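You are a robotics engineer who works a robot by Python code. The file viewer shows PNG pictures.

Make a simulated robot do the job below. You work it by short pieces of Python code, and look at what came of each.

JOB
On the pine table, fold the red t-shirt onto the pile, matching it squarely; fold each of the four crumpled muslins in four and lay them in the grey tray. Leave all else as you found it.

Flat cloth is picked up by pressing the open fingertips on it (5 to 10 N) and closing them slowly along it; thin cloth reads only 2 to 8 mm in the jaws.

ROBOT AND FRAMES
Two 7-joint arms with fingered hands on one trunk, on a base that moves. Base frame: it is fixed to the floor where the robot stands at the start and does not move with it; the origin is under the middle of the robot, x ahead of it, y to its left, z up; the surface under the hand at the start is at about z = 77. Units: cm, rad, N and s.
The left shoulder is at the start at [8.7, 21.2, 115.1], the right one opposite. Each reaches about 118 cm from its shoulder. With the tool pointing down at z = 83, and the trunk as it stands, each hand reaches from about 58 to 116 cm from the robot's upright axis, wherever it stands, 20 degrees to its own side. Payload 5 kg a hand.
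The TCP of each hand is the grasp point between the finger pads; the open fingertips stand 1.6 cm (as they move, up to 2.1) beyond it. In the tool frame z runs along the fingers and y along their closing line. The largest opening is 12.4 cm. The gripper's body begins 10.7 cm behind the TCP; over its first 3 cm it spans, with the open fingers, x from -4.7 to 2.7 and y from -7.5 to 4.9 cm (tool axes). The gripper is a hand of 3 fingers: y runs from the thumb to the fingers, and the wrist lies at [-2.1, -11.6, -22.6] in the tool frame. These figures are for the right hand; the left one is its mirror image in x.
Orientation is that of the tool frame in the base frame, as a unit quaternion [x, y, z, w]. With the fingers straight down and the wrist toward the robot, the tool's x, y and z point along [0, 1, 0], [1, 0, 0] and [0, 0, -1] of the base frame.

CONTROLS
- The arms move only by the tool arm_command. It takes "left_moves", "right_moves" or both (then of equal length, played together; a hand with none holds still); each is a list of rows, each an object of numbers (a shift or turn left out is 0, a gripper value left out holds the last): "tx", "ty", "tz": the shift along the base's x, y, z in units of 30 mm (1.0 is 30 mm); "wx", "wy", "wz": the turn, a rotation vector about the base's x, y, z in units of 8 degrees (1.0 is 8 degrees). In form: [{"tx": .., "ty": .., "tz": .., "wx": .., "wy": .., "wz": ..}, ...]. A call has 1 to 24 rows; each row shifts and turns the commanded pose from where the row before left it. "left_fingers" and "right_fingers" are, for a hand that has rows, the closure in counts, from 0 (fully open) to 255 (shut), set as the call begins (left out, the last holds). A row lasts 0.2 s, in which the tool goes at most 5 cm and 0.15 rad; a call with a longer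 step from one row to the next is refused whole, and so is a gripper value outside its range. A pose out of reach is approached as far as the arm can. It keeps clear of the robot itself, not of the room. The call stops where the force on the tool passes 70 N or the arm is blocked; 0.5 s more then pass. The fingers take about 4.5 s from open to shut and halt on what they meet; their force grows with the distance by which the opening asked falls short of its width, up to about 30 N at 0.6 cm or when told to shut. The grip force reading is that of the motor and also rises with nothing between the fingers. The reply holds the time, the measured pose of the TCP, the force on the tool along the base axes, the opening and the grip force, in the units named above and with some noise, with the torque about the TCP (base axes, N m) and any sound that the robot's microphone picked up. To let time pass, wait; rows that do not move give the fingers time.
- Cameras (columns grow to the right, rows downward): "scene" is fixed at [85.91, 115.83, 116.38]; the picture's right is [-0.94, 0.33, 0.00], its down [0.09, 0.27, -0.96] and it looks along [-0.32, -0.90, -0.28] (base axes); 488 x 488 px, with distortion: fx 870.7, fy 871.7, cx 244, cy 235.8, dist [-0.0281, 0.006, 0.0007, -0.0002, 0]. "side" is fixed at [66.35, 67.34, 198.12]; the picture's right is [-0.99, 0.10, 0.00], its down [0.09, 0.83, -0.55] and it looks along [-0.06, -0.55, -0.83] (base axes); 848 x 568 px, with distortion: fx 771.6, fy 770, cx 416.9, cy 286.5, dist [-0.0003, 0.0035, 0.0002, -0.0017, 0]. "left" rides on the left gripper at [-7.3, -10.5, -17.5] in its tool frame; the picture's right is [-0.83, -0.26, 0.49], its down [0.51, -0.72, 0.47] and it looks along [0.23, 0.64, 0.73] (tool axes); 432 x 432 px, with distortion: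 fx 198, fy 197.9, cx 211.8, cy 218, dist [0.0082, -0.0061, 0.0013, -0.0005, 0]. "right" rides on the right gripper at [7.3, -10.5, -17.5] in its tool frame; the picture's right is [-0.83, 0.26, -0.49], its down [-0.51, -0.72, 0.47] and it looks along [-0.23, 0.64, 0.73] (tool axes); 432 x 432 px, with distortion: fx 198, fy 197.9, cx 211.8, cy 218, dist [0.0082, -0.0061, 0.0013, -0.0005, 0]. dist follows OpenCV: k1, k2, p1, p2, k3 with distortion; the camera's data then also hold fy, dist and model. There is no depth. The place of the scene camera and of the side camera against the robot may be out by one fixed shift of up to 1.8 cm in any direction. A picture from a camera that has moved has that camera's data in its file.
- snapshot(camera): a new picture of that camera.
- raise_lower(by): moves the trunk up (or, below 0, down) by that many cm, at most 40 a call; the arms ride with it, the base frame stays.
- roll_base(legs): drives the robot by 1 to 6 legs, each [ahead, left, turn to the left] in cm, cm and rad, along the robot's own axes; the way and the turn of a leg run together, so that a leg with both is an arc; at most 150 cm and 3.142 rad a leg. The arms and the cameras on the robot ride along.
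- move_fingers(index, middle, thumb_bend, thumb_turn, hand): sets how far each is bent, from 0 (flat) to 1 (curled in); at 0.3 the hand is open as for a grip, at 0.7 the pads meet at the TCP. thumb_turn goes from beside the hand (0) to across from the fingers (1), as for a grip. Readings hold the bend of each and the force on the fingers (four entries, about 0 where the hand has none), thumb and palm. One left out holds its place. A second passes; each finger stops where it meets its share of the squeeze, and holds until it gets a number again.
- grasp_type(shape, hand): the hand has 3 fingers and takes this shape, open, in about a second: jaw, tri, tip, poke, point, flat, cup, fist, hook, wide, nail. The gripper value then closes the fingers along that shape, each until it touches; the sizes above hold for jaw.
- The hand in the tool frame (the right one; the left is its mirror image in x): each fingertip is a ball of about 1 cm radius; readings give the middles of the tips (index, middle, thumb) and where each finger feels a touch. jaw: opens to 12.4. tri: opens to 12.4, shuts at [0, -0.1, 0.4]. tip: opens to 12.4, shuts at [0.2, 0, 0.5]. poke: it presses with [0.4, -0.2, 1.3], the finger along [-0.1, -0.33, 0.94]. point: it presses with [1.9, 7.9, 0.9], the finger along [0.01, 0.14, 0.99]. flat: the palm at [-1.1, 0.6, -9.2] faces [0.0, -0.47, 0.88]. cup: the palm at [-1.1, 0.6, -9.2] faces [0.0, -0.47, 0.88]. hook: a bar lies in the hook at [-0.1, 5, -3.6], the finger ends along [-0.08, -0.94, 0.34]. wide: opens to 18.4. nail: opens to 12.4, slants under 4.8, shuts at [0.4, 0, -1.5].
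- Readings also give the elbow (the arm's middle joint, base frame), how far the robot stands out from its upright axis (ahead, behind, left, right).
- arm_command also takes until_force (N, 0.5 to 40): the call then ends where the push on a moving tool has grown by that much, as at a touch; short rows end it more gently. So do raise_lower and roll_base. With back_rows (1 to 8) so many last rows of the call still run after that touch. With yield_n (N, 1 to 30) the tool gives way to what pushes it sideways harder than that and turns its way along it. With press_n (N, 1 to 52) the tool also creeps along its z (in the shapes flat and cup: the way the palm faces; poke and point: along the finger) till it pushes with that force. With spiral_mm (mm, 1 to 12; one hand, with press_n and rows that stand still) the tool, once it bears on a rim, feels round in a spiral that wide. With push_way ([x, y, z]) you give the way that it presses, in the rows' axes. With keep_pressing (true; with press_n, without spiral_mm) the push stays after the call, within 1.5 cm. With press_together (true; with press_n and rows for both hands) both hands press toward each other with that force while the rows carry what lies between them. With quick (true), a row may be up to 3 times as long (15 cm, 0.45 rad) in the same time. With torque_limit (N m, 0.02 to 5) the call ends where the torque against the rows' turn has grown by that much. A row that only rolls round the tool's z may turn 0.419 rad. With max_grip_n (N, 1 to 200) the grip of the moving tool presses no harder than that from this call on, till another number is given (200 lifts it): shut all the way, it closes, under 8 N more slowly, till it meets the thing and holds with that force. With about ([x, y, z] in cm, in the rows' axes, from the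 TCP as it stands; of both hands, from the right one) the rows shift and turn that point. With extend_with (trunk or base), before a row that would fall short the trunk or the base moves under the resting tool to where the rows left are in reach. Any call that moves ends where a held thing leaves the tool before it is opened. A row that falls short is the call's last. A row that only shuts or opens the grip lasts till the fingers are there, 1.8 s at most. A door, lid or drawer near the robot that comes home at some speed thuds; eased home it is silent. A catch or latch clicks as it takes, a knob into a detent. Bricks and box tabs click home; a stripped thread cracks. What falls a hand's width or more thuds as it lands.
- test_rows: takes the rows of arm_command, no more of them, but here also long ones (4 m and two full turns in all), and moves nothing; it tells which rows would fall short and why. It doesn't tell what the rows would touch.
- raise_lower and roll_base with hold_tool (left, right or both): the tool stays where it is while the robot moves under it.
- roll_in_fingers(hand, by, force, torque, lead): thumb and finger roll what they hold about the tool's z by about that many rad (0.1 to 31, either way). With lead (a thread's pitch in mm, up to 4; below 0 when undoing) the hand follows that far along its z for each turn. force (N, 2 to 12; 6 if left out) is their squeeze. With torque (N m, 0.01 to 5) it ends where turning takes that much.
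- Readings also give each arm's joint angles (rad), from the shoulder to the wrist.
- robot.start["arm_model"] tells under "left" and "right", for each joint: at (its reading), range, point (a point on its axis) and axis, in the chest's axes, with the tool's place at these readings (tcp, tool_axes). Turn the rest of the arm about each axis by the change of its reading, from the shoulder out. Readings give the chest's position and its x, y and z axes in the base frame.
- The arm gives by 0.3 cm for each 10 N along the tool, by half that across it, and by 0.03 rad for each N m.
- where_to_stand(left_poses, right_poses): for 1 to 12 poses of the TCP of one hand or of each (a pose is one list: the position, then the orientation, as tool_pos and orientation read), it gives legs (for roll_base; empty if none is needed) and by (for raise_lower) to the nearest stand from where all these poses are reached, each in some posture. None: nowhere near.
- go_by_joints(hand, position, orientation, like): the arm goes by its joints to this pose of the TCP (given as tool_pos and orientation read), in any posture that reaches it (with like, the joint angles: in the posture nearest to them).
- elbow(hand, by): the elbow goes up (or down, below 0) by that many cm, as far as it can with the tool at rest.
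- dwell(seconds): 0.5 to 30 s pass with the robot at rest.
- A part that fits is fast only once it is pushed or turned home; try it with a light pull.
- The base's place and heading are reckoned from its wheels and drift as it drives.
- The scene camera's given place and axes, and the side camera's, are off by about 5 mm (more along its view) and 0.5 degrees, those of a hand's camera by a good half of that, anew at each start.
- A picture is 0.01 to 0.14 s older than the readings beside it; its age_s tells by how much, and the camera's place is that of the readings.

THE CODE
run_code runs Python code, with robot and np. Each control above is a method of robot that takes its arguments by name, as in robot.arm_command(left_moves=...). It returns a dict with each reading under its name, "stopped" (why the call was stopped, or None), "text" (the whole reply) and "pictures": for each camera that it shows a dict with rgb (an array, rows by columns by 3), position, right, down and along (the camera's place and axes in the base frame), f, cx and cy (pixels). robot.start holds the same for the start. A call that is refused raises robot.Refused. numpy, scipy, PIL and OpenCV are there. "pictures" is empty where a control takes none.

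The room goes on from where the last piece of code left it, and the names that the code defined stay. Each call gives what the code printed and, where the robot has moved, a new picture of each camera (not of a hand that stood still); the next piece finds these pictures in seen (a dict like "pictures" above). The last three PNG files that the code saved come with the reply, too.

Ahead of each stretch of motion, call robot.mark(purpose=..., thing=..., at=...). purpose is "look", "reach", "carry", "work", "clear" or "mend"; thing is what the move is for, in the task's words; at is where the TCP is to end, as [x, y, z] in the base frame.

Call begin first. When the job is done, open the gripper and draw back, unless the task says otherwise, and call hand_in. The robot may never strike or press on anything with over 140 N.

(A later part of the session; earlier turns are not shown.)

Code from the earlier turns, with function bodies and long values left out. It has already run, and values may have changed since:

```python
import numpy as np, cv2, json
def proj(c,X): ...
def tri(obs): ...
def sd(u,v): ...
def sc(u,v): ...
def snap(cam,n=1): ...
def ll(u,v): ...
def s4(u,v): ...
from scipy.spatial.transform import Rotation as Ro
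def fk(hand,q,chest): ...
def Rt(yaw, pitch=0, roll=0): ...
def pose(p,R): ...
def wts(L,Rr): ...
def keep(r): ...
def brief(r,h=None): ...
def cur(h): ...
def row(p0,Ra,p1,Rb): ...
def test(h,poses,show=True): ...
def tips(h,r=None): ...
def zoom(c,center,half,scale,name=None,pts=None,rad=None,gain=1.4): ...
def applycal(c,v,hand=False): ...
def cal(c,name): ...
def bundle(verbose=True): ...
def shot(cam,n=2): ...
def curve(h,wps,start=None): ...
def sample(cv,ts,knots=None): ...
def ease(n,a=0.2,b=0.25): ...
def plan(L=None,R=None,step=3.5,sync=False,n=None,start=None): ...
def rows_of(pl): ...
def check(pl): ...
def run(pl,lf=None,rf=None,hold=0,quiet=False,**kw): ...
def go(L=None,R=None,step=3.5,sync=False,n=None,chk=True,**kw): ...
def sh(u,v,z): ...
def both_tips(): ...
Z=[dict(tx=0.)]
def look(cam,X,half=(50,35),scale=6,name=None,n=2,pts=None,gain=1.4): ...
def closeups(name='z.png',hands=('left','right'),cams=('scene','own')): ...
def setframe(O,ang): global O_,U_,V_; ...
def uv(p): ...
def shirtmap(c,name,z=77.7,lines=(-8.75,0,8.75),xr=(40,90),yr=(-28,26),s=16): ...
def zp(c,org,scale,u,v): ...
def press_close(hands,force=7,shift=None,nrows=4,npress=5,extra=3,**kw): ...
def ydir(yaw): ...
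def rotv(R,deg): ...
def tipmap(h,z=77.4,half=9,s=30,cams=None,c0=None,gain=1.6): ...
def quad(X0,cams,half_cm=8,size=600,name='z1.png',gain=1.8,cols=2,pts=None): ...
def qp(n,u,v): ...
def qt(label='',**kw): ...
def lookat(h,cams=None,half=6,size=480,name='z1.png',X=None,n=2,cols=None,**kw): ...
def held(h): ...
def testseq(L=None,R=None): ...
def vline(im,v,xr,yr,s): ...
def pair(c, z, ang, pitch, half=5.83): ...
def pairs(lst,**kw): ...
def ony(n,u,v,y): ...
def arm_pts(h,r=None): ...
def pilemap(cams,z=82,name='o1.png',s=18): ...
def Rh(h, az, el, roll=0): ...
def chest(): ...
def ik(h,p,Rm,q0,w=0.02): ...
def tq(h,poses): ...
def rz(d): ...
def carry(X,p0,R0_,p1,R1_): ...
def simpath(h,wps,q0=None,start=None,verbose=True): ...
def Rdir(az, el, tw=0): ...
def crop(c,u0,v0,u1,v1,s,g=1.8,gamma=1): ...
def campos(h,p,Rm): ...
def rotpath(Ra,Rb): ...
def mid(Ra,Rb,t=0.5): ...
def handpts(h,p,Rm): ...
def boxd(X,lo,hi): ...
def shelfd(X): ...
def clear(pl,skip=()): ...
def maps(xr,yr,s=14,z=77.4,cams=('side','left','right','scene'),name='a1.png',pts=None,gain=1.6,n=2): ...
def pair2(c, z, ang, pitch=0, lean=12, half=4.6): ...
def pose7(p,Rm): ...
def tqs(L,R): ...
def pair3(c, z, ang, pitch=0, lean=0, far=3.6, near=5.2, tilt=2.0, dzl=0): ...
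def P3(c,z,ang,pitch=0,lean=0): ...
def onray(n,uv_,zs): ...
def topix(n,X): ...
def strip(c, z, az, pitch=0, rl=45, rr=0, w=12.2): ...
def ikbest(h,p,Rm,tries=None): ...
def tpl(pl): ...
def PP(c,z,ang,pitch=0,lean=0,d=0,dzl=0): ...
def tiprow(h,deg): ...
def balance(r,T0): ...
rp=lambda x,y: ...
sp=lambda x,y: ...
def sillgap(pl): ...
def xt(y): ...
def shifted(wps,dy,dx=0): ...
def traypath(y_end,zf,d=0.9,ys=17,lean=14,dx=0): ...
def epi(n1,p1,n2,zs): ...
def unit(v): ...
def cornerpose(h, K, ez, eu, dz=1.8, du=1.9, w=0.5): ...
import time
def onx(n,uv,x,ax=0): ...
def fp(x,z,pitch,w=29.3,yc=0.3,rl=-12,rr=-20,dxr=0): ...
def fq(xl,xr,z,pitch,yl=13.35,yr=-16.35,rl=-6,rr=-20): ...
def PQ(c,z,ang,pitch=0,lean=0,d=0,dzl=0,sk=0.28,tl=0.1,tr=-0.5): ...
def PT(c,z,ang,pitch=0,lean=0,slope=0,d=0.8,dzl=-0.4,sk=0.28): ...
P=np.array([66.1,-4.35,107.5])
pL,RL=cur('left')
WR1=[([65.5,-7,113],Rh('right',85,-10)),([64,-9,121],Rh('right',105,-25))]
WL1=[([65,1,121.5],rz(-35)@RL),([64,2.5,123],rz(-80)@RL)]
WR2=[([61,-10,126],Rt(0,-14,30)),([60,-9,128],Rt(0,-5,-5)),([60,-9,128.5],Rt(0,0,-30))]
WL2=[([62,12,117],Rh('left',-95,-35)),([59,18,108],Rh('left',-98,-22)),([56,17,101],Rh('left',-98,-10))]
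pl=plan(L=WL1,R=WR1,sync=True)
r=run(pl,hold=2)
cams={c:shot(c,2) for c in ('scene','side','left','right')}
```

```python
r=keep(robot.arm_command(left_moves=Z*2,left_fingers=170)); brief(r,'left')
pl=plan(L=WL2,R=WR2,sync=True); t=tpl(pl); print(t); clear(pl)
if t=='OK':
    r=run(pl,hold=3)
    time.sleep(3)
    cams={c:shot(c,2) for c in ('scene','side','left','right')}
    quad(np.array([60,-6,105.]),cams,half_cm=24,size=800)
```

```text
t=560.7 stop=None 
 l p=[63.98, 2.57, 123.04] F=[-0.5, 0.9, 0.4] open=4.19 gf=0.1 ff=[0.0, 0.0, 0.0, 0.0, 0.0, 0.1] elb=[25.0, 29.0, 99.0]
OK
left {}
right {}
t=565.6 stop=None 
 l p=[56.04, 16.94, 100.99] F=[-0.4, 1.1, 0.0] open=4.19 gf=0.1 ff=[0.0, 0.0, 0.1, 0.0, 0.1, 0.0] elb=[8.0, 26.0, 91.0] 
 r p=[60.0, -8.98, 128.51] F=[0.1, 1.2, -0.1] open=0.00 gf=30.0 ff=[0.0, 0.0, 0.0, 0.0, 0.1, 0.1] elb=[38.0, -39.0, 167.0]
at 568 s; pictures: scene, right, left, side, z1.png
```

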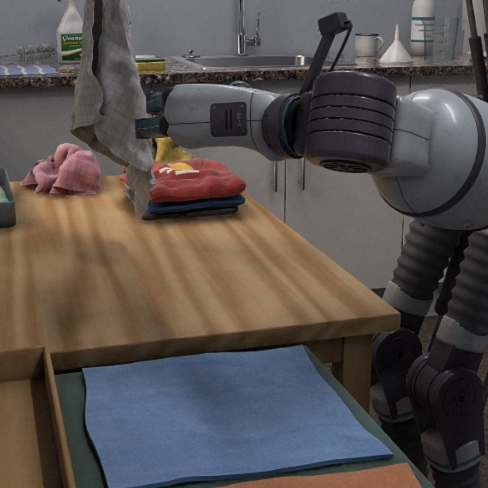

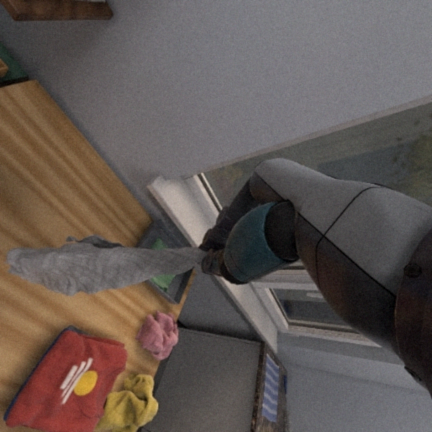

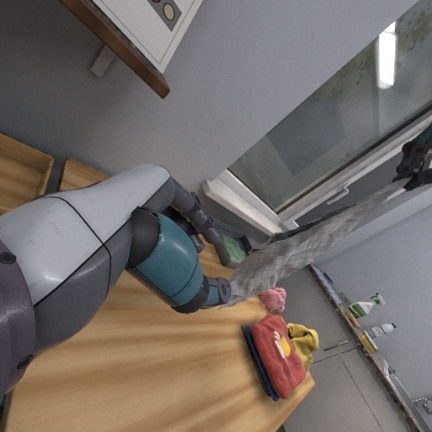

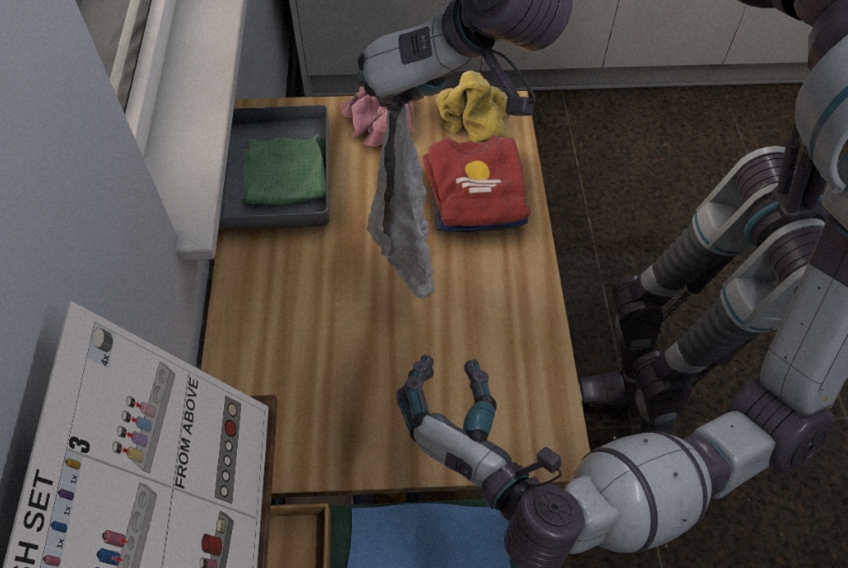

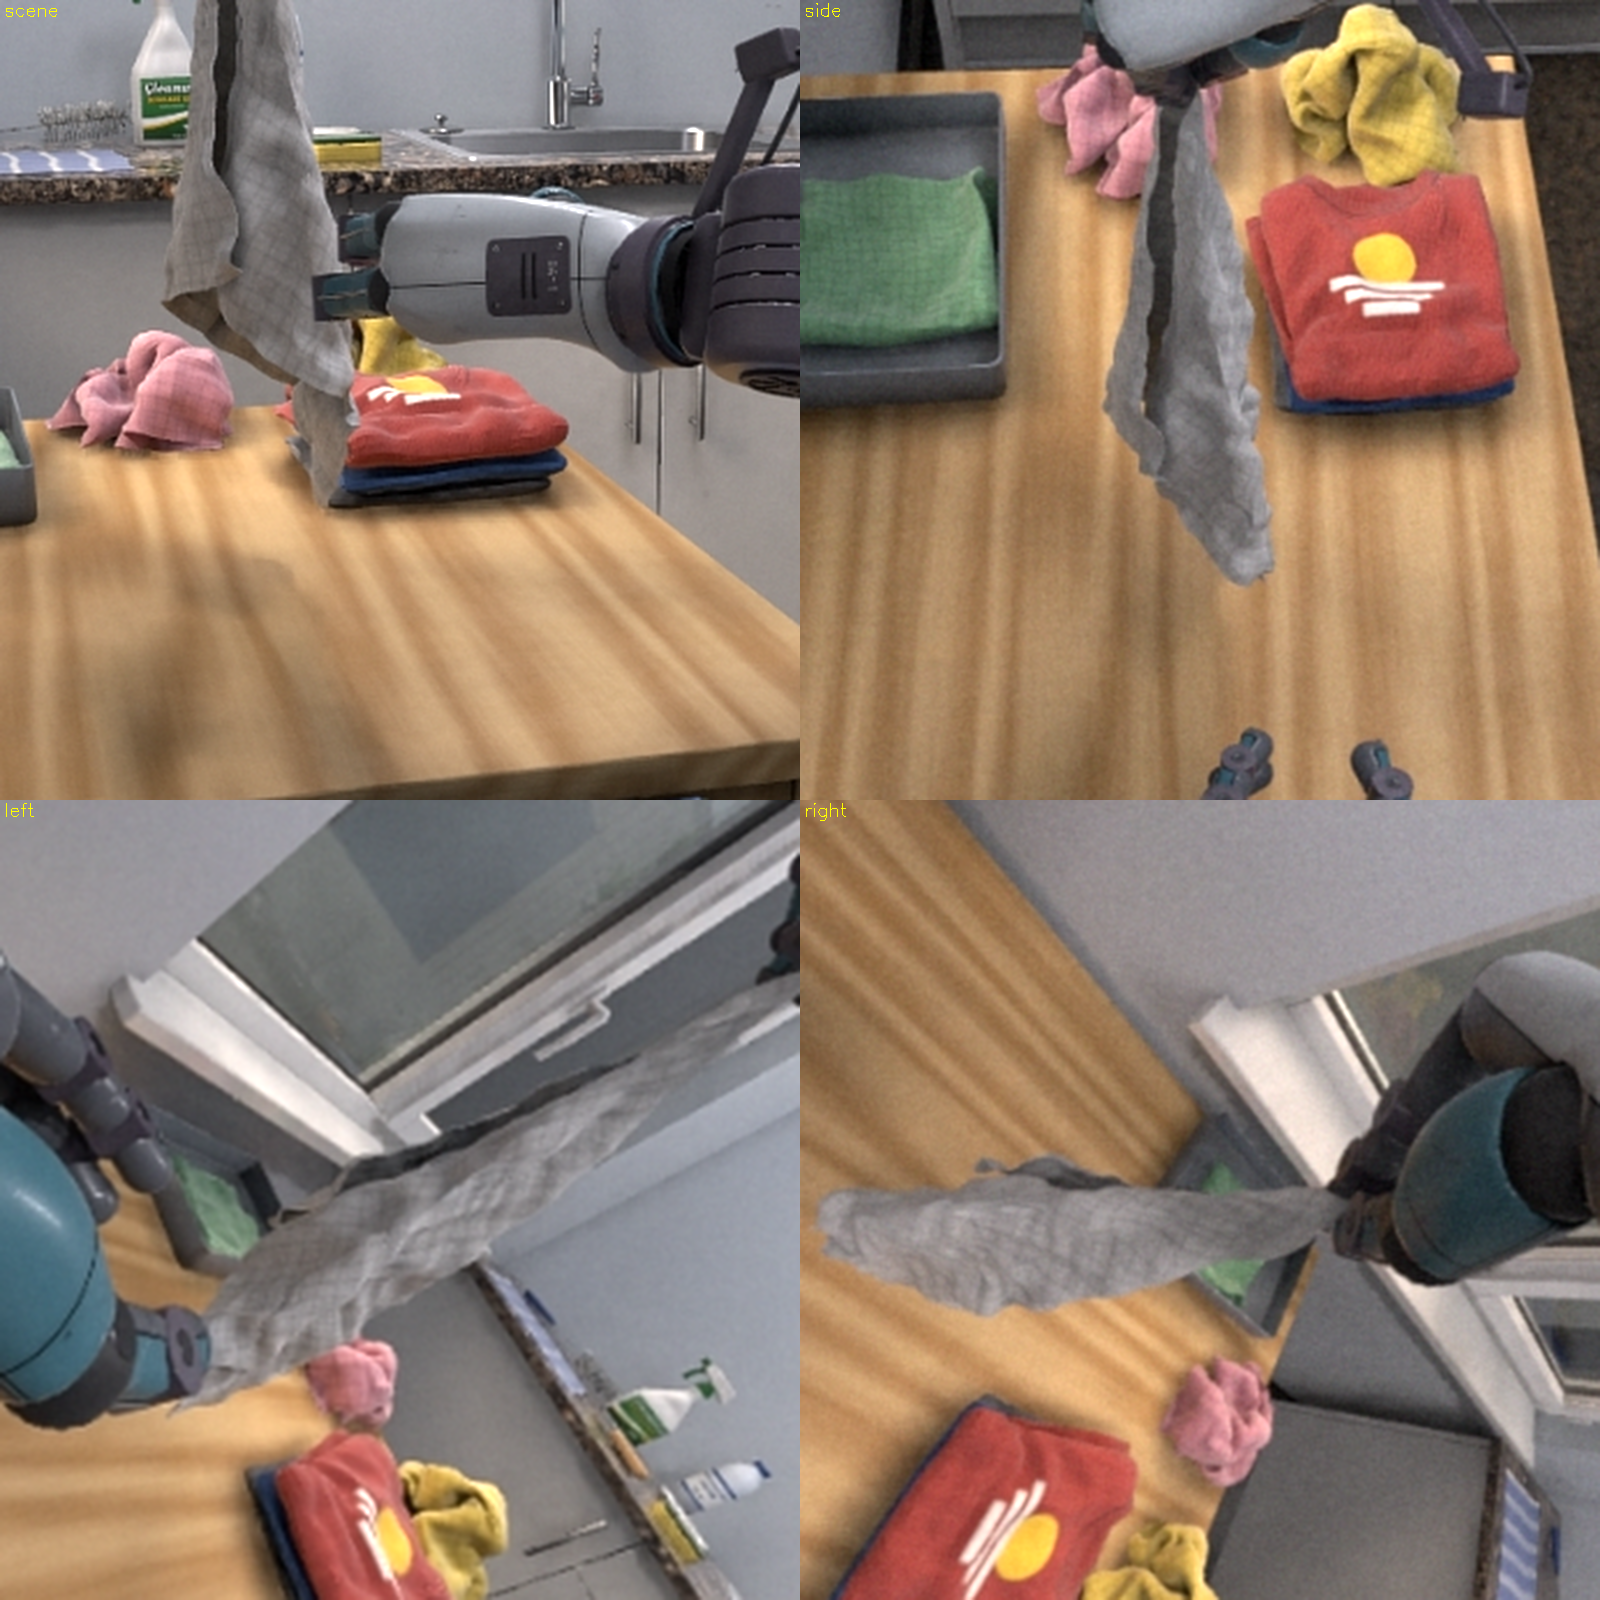

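```python
cams={c:shot(c,4) for c in ('scene','side','left','right')}
quad(np.array([60,-8,121.]),{k:cams[k] for k in ('side','left','right','scene')},half_cm=11,size=800,gain=2.4,name='z2.png')
quad(np.array([61,-5,98.]),cams,half_cm=12,size=800,gain=2.2)
```

```text
at 568 s; pictures: z2.png, z1.png
```

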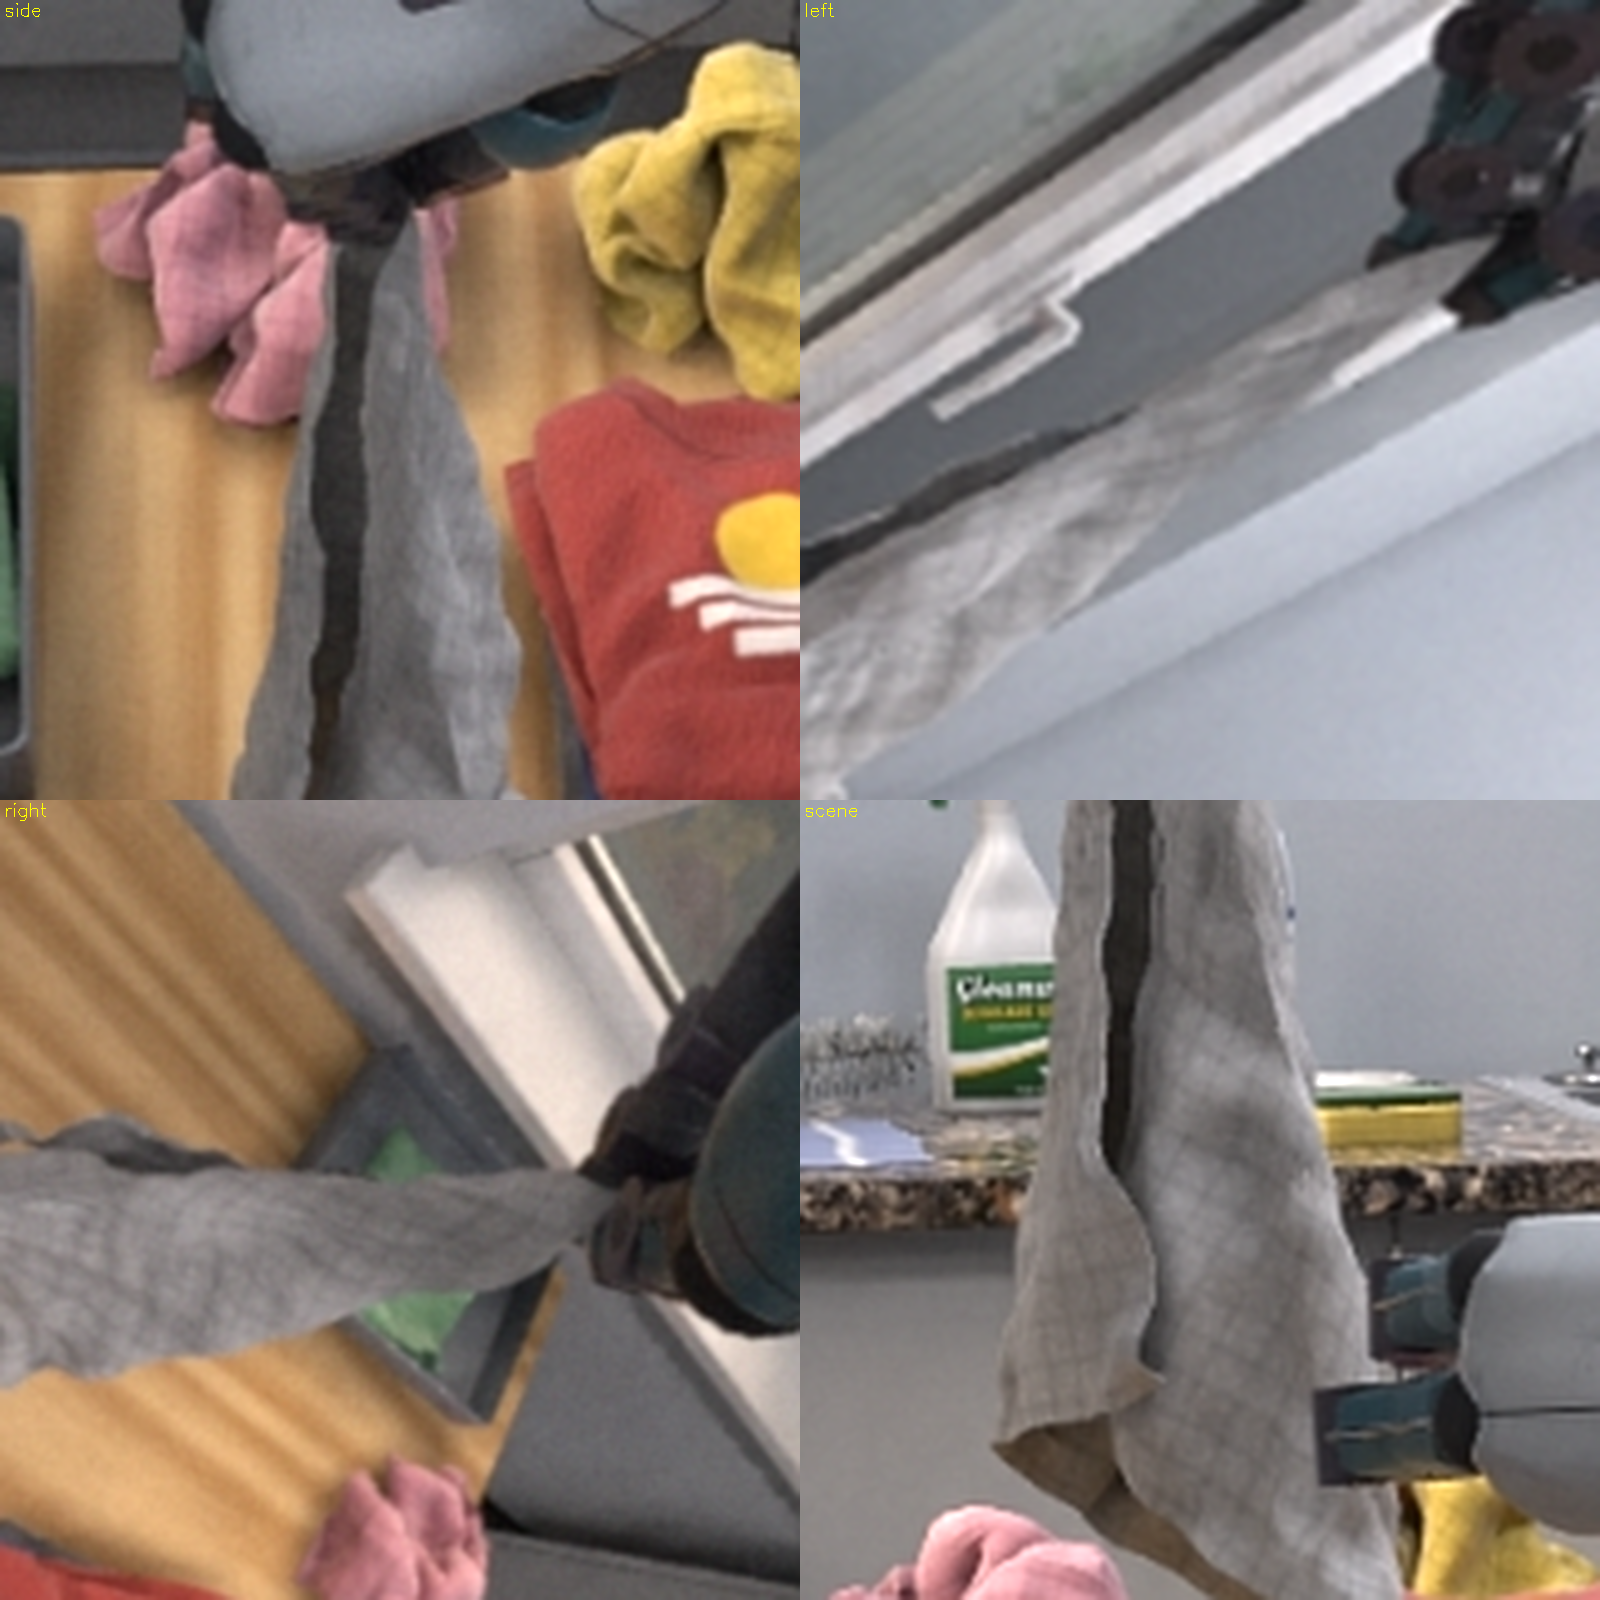

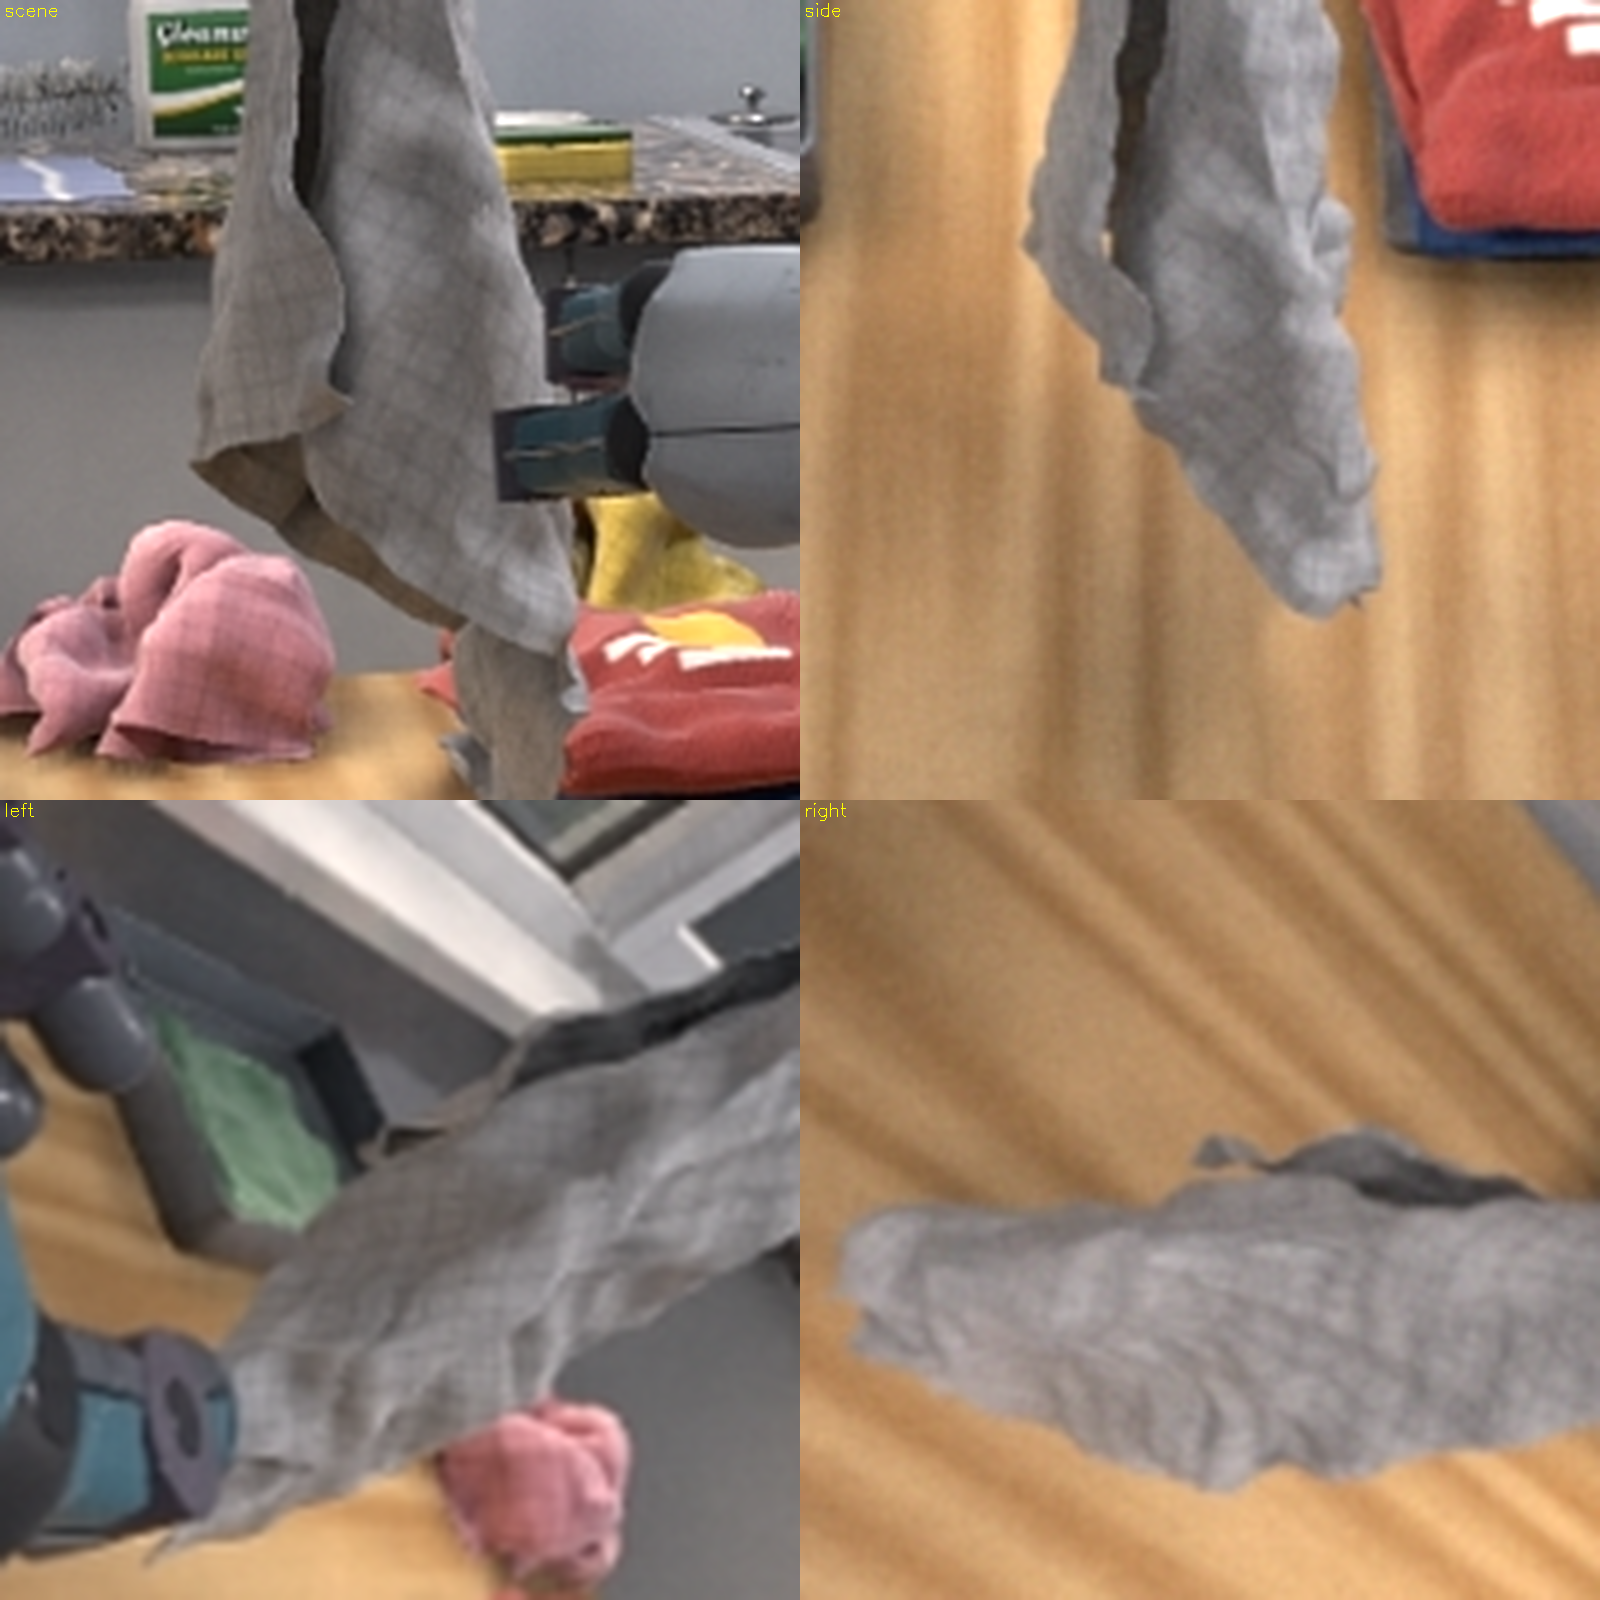

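```python
G=cur('right')[0]
K=qt('corner',scene=(350,402),side=(1158,398),left=(365,1165),right=(1192,1160)); print(np.linalg.norm(K-G))
Ka=qt('kink',scene=(330,385),side=(1130,392))
Kb=qt('fold',scene=(192,465),side=(1022,243))
Kc=qt('up',scene=(343,290),side=(1150,315))
Kd=qt('up2',scene=(297,195),side=(1103,255))
Km=qt('main edge',scene=(303,450),side=(1145,430))
print(epi('scene',(280,435),'side',[98,98.5,99,99.5,100]))
def Rf(el,pitch=0,az=90): return Ro.from_euler('y',-pitch,degrees=True).as_matrix()@Rh('right',az,el,180)
for el in (-30,-40,-50):
    W=[([60,-12,124],Rt(70,0,-20)),([57,-15,118],Rt(130,0,-(90+el)*.8)),([53,-16,112],Rf(el)),([60,-16,107],Rf(el)),([67,-16,101],Rf(el)),([73,-16,92.5],Rf(el,5)),([69,-16,90.5],Rf(el,10)),([63,-16,86],Rf(el,18)),([58,-16,81],Rf(el,22))]
    print(el,tq('right',W)); clear(plan(R=W))
simpath('right',W);
```

```text
corner [62.59 -5.15 97.84] [0.27 0.41 0.56 0.1 ]
31.016542360488852
kink [63.16 -5.29 98.63] [0.04 0.04]
fold [ 66.01 -14.02  95.05] [0.01 0.01]
up [ 62.47  -6.07 101.33] [0. 0.]
up2 [ 63.71  -6.23 104.15] [0.01 0.01]
main edge [63.38 -5.45 96.62] [0.58 0.58]
[([65.6, -0.1, 98.0], [1065.0, 556.0]), ([66.1, 3.1, 98.5], [1053.0, 642.0]), ([66.7, 6.4, 99.0], [1040.0, 732.0]), ([67.2, 9.7, 99.5], [1027.0, 826.0]), ([67.8, 12.9, 100.0], [1014.0, 923.0])]
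-30 right hand would fall short: row 6, 7, 8, 9 (row 6: joint 6, 7 at its end (1 is at the shoulder); short by 1.2 cm and 0.017 rad; another posture of the arm reaches the last pose; with extend_with the robot looks for a place from w
right {'sill': (4.5, 'cam', 49), 'wall': (6.6, 'wrist', 49), 'table': (3.5, 'knuckle', 62), 'pile': (-1.5, 'knuckle', 62)}
-40 OK
right {'sill': (6.3, 'cam', 47), 'wall': (7.0, 'wrist', 46), 'table': (4.5, 'knuckle', 59), 'pile': (-0.8, 'knuckle', 59)}
-50 OK
right {'wall': (7.1, 'wrist', 46), 'table': (5.4, 'knuckle', 59), 'pile': (0.2, 'knuckle', 59)}
r [ 60. -12. 124.] e=0.00 q [ 2.37  0.69 -2.03  2.13  1.43 -0.7   0.23] elb [ 35. -61. 157.] wr [ 51. -21. 146.]
r [ 57. -15. 118.] e=0.00 q [ 1.92  0.91 -1.7   2.04  2.17 -0.84 -1.56] elb [ 34. -69. 140.] wr [ 57. -30. 138.]
r [ 53. -16. 112.] e=0.00 q [ 1.69  0.79 -1.58  1.8   2.41 -1.42 -2.47] elb [ 38. -65. 133.] wr [ 65. -29. 131.]
r [ 60. -16. 107.] e=0.00 q [ 1.64  0.69 -1.6   1.57  2.39 -1.48 -2.59] elb [ 41. -61. 131.] wr [ 72. -29. 126.]
r [ 67. -16. 101.] e=0.00 q [ 1.59  0.56 -1.62  1.28  2.36 -1.56 -2.74] elb [ 44. -55. 128.] wr [ 79. -29. 120.]
r [ 73.  -16.   92.5] e=0.00 q [ 1.51  0.43 -1.64  1.    2.28 -1.55 -2.95] elb [ 46. -50. 124.] wr [ 83. -29. 112.]
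r [ 69.  -16.   90.5] e=0.00 q [ 1.49  0.54 -1.65  1.24  2.21 -1.39 -2.9 ] elb [ 43. -54. 124.] wr [ 77. -29. 111.]
r [ 63. -16.  86.] e=0.00 q [ 1.44  0.66 -1.69  1.5   2.06 -1.15 -2.86] elb [ 40. -59. 123.] wr [ 68. -29. 107.]
r [ 58. -16.  81.] e=0.00 q [ 1.38  0.71 -1.74  1.63  1.94 -0.99 -2.83] elb [ 38. -61. 121.] wr [ 62. -29. 103.]
at 568 s; pictures: scene, side
```

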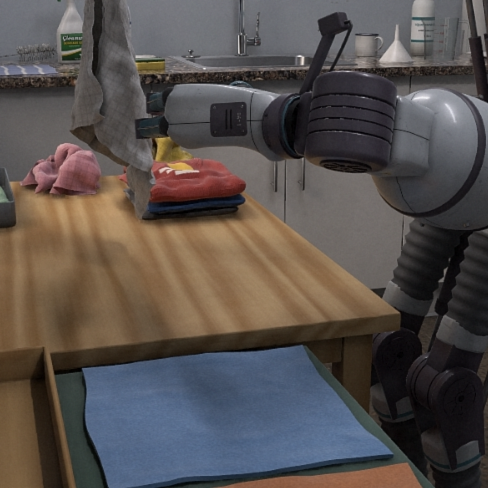

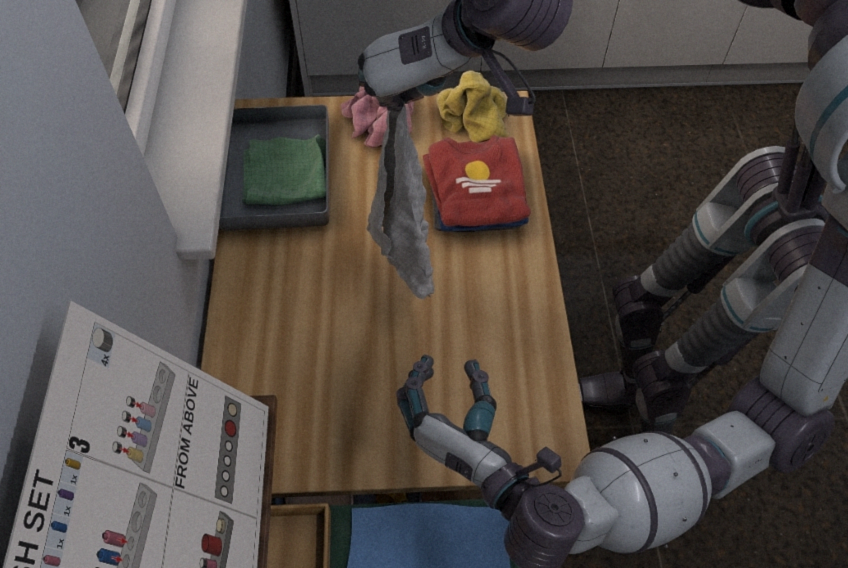

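```python
WR=[([60,-11,128.5],Rt(0,-18,5)),([60,-13,128],Rt(0,-28,42))]
pl=plan(R=WR); t=tpl(pl); print(t)
if t=='OK':
    r=run(pl,hold=3)
    time.sleep(3)
    cams={c:shot(c,2) for c in ('scene','side','left','right')}
    quad(np.array([60,-7,107.]),cams,half_cm=23,size=800)
```

```text
OK
t=571.5 stop=None 
 r p=[60.0, -13.03, 127.97] F=[-0.9, -0.5, 0.9] open=0.00 gf=30.3 ff=[0.0, 0.0, 0.0, 0.0, 0.0, 0.1] elb=[34.0, -67.0, 148.0]
at 573 s; pictures: scene, right, side, z1.png
```

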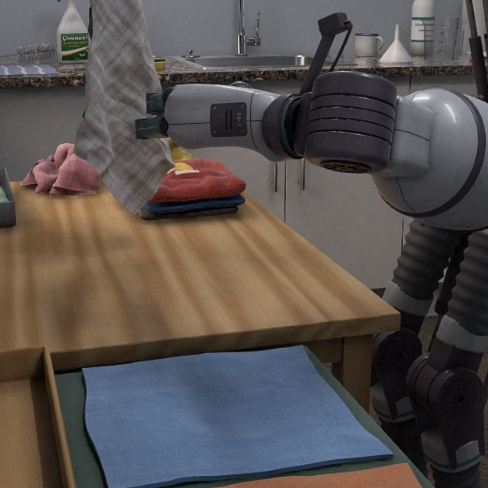

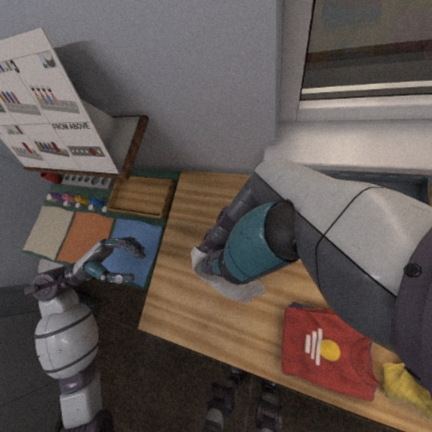

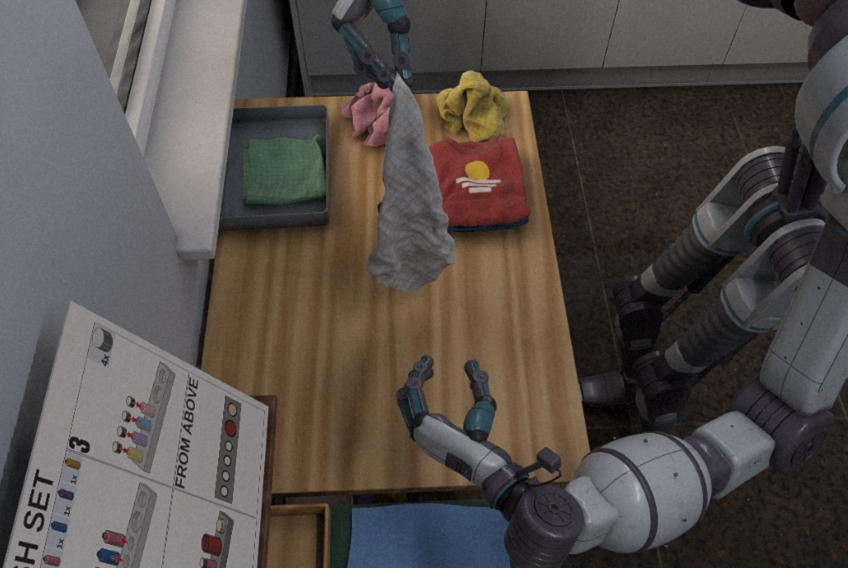

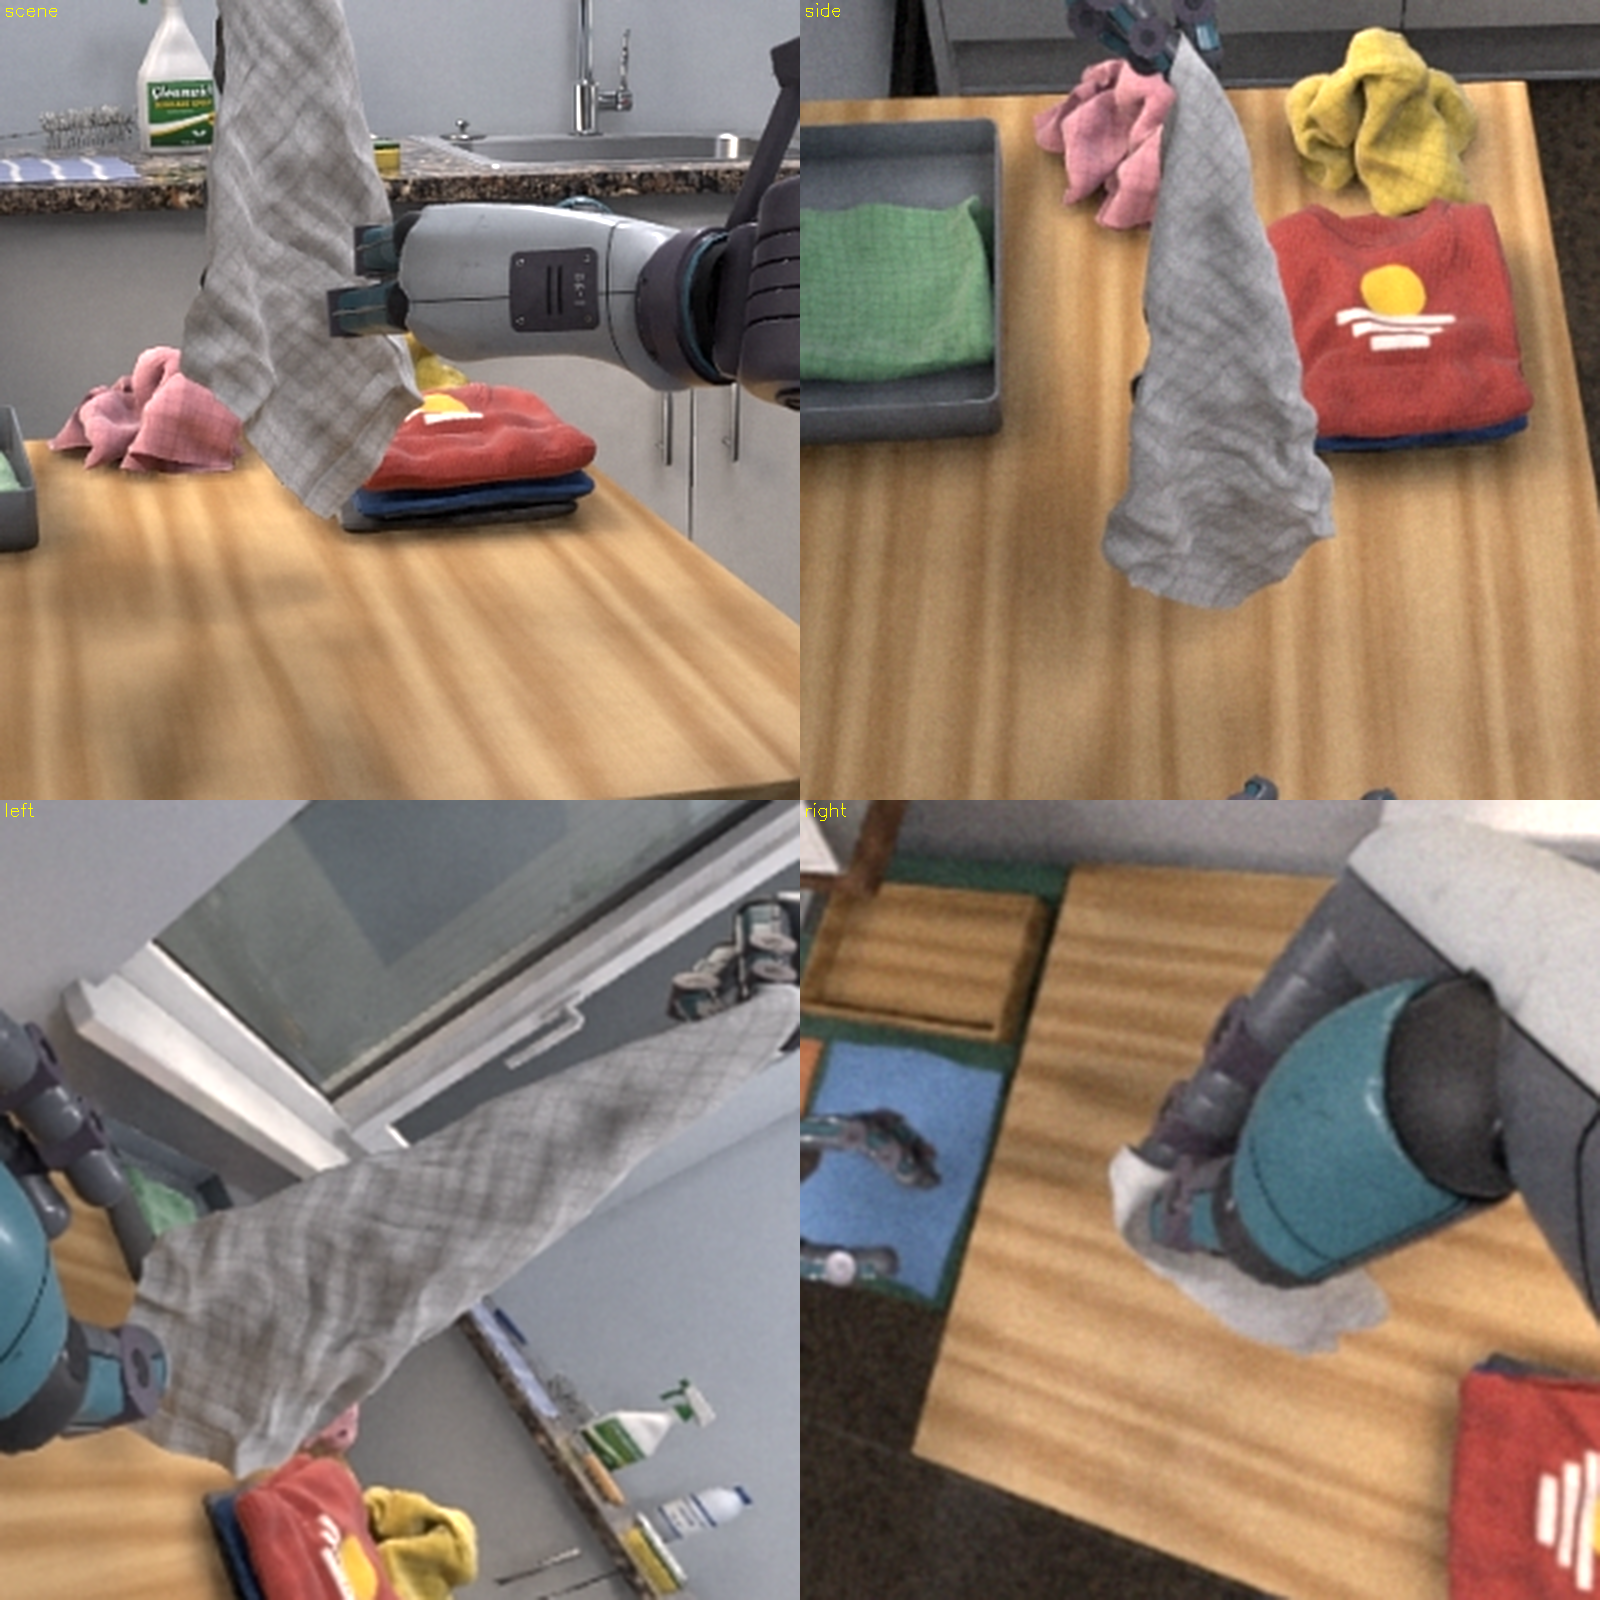

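```python
RR=cur('right')[1]
for th in (100,120,140):
  for Gn in ([60,-13,128],[62,-20,128],[56,-18,128]):
    Gn=np.array(Gn,float); G=cur('right')[0]
    W=[(G+(Gn-G)*f,rz(th*f)@RR) for f in (0.33,0.66,1)]
    print(th,Gn,tq('right',W)[:120])
simpath('right',W);
```

```text
100 [ 60. -13. 128.] OK
100 [ 62. -20. 128.] OK
100 [ 56. -18. 128.] OK
120 [ 60. -13. 128.] OK
120 [ 62. -20. 128.] OK
120 [ 56. -18. 128.] OK
140 [ 60. -13. 128.] OK
140 [ 62. -20. 128.] OK
140 [ 56. -18. 128.] OK
r [ 58.7 -14.7 128. ] e=0.00 q [ 1.96  0.72 -1.61  1.66  2.26 -1.3   0.49] elb [ 40. -62. 143.] wr [ 69. -28. 147.]
r [ 57.4 -16.3 128. ] e=0.00 q [ 1.93  0.49 -1.59  1.43  2.33 -1.76 -0.17] elb [ 46. -52. 143.] wr [ 74. -19. 147.]
r [ 56. -18. 128.] e=0.00 q [ 2.05  0.34 -1.74  1.49  2.27 -2.   -0.83] elb [ 47. -46. 148.] wr [ 69.  -7. 147.]
at 573 s; pictures: scene, side
```

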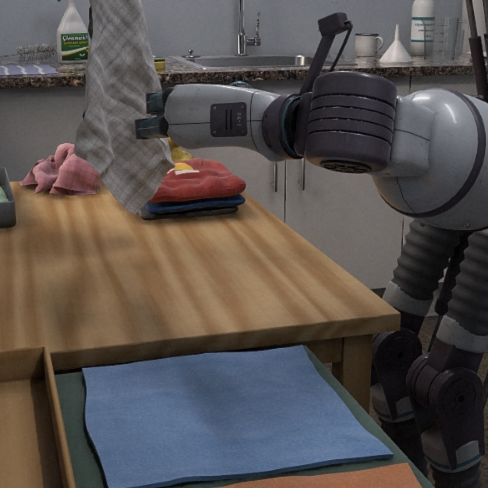

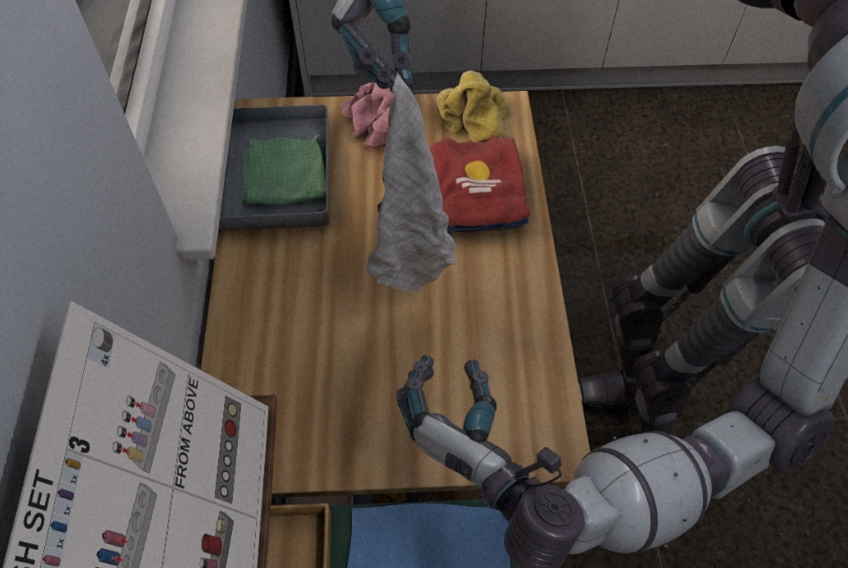

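```python
th=125; Gn=np.array([59,-12,128.])
W=[(G+(Gn-G)*f,rz(th*f)@RR) for f in (0.33,0.66,1)]
pl=plan(R=W); t=tpl(pl); print(t); clear(pl)
if t=='OK':
    r=run(pl,hold=3)
    time.sleep(3)
    cams={c:shot(c,3) for c in ('scene','side','left','right')}
    quad(np.array([59,-10,103.]),cams,half_cm=18,size=800)
```

```text
OK
right {}
t=577.1 stop=None 
 r p=[58.91, -11.99, 128.05] F=[-0.3, 0.7, 0.6] open=0.00 gf=29.9 ff=[0.0, 0.0, 0.0, 0.1, 0.0, 0.1] elb=[48.0, -41.0, 147.0]
at 578 s; pictures: scene, right, side, z1.png
```

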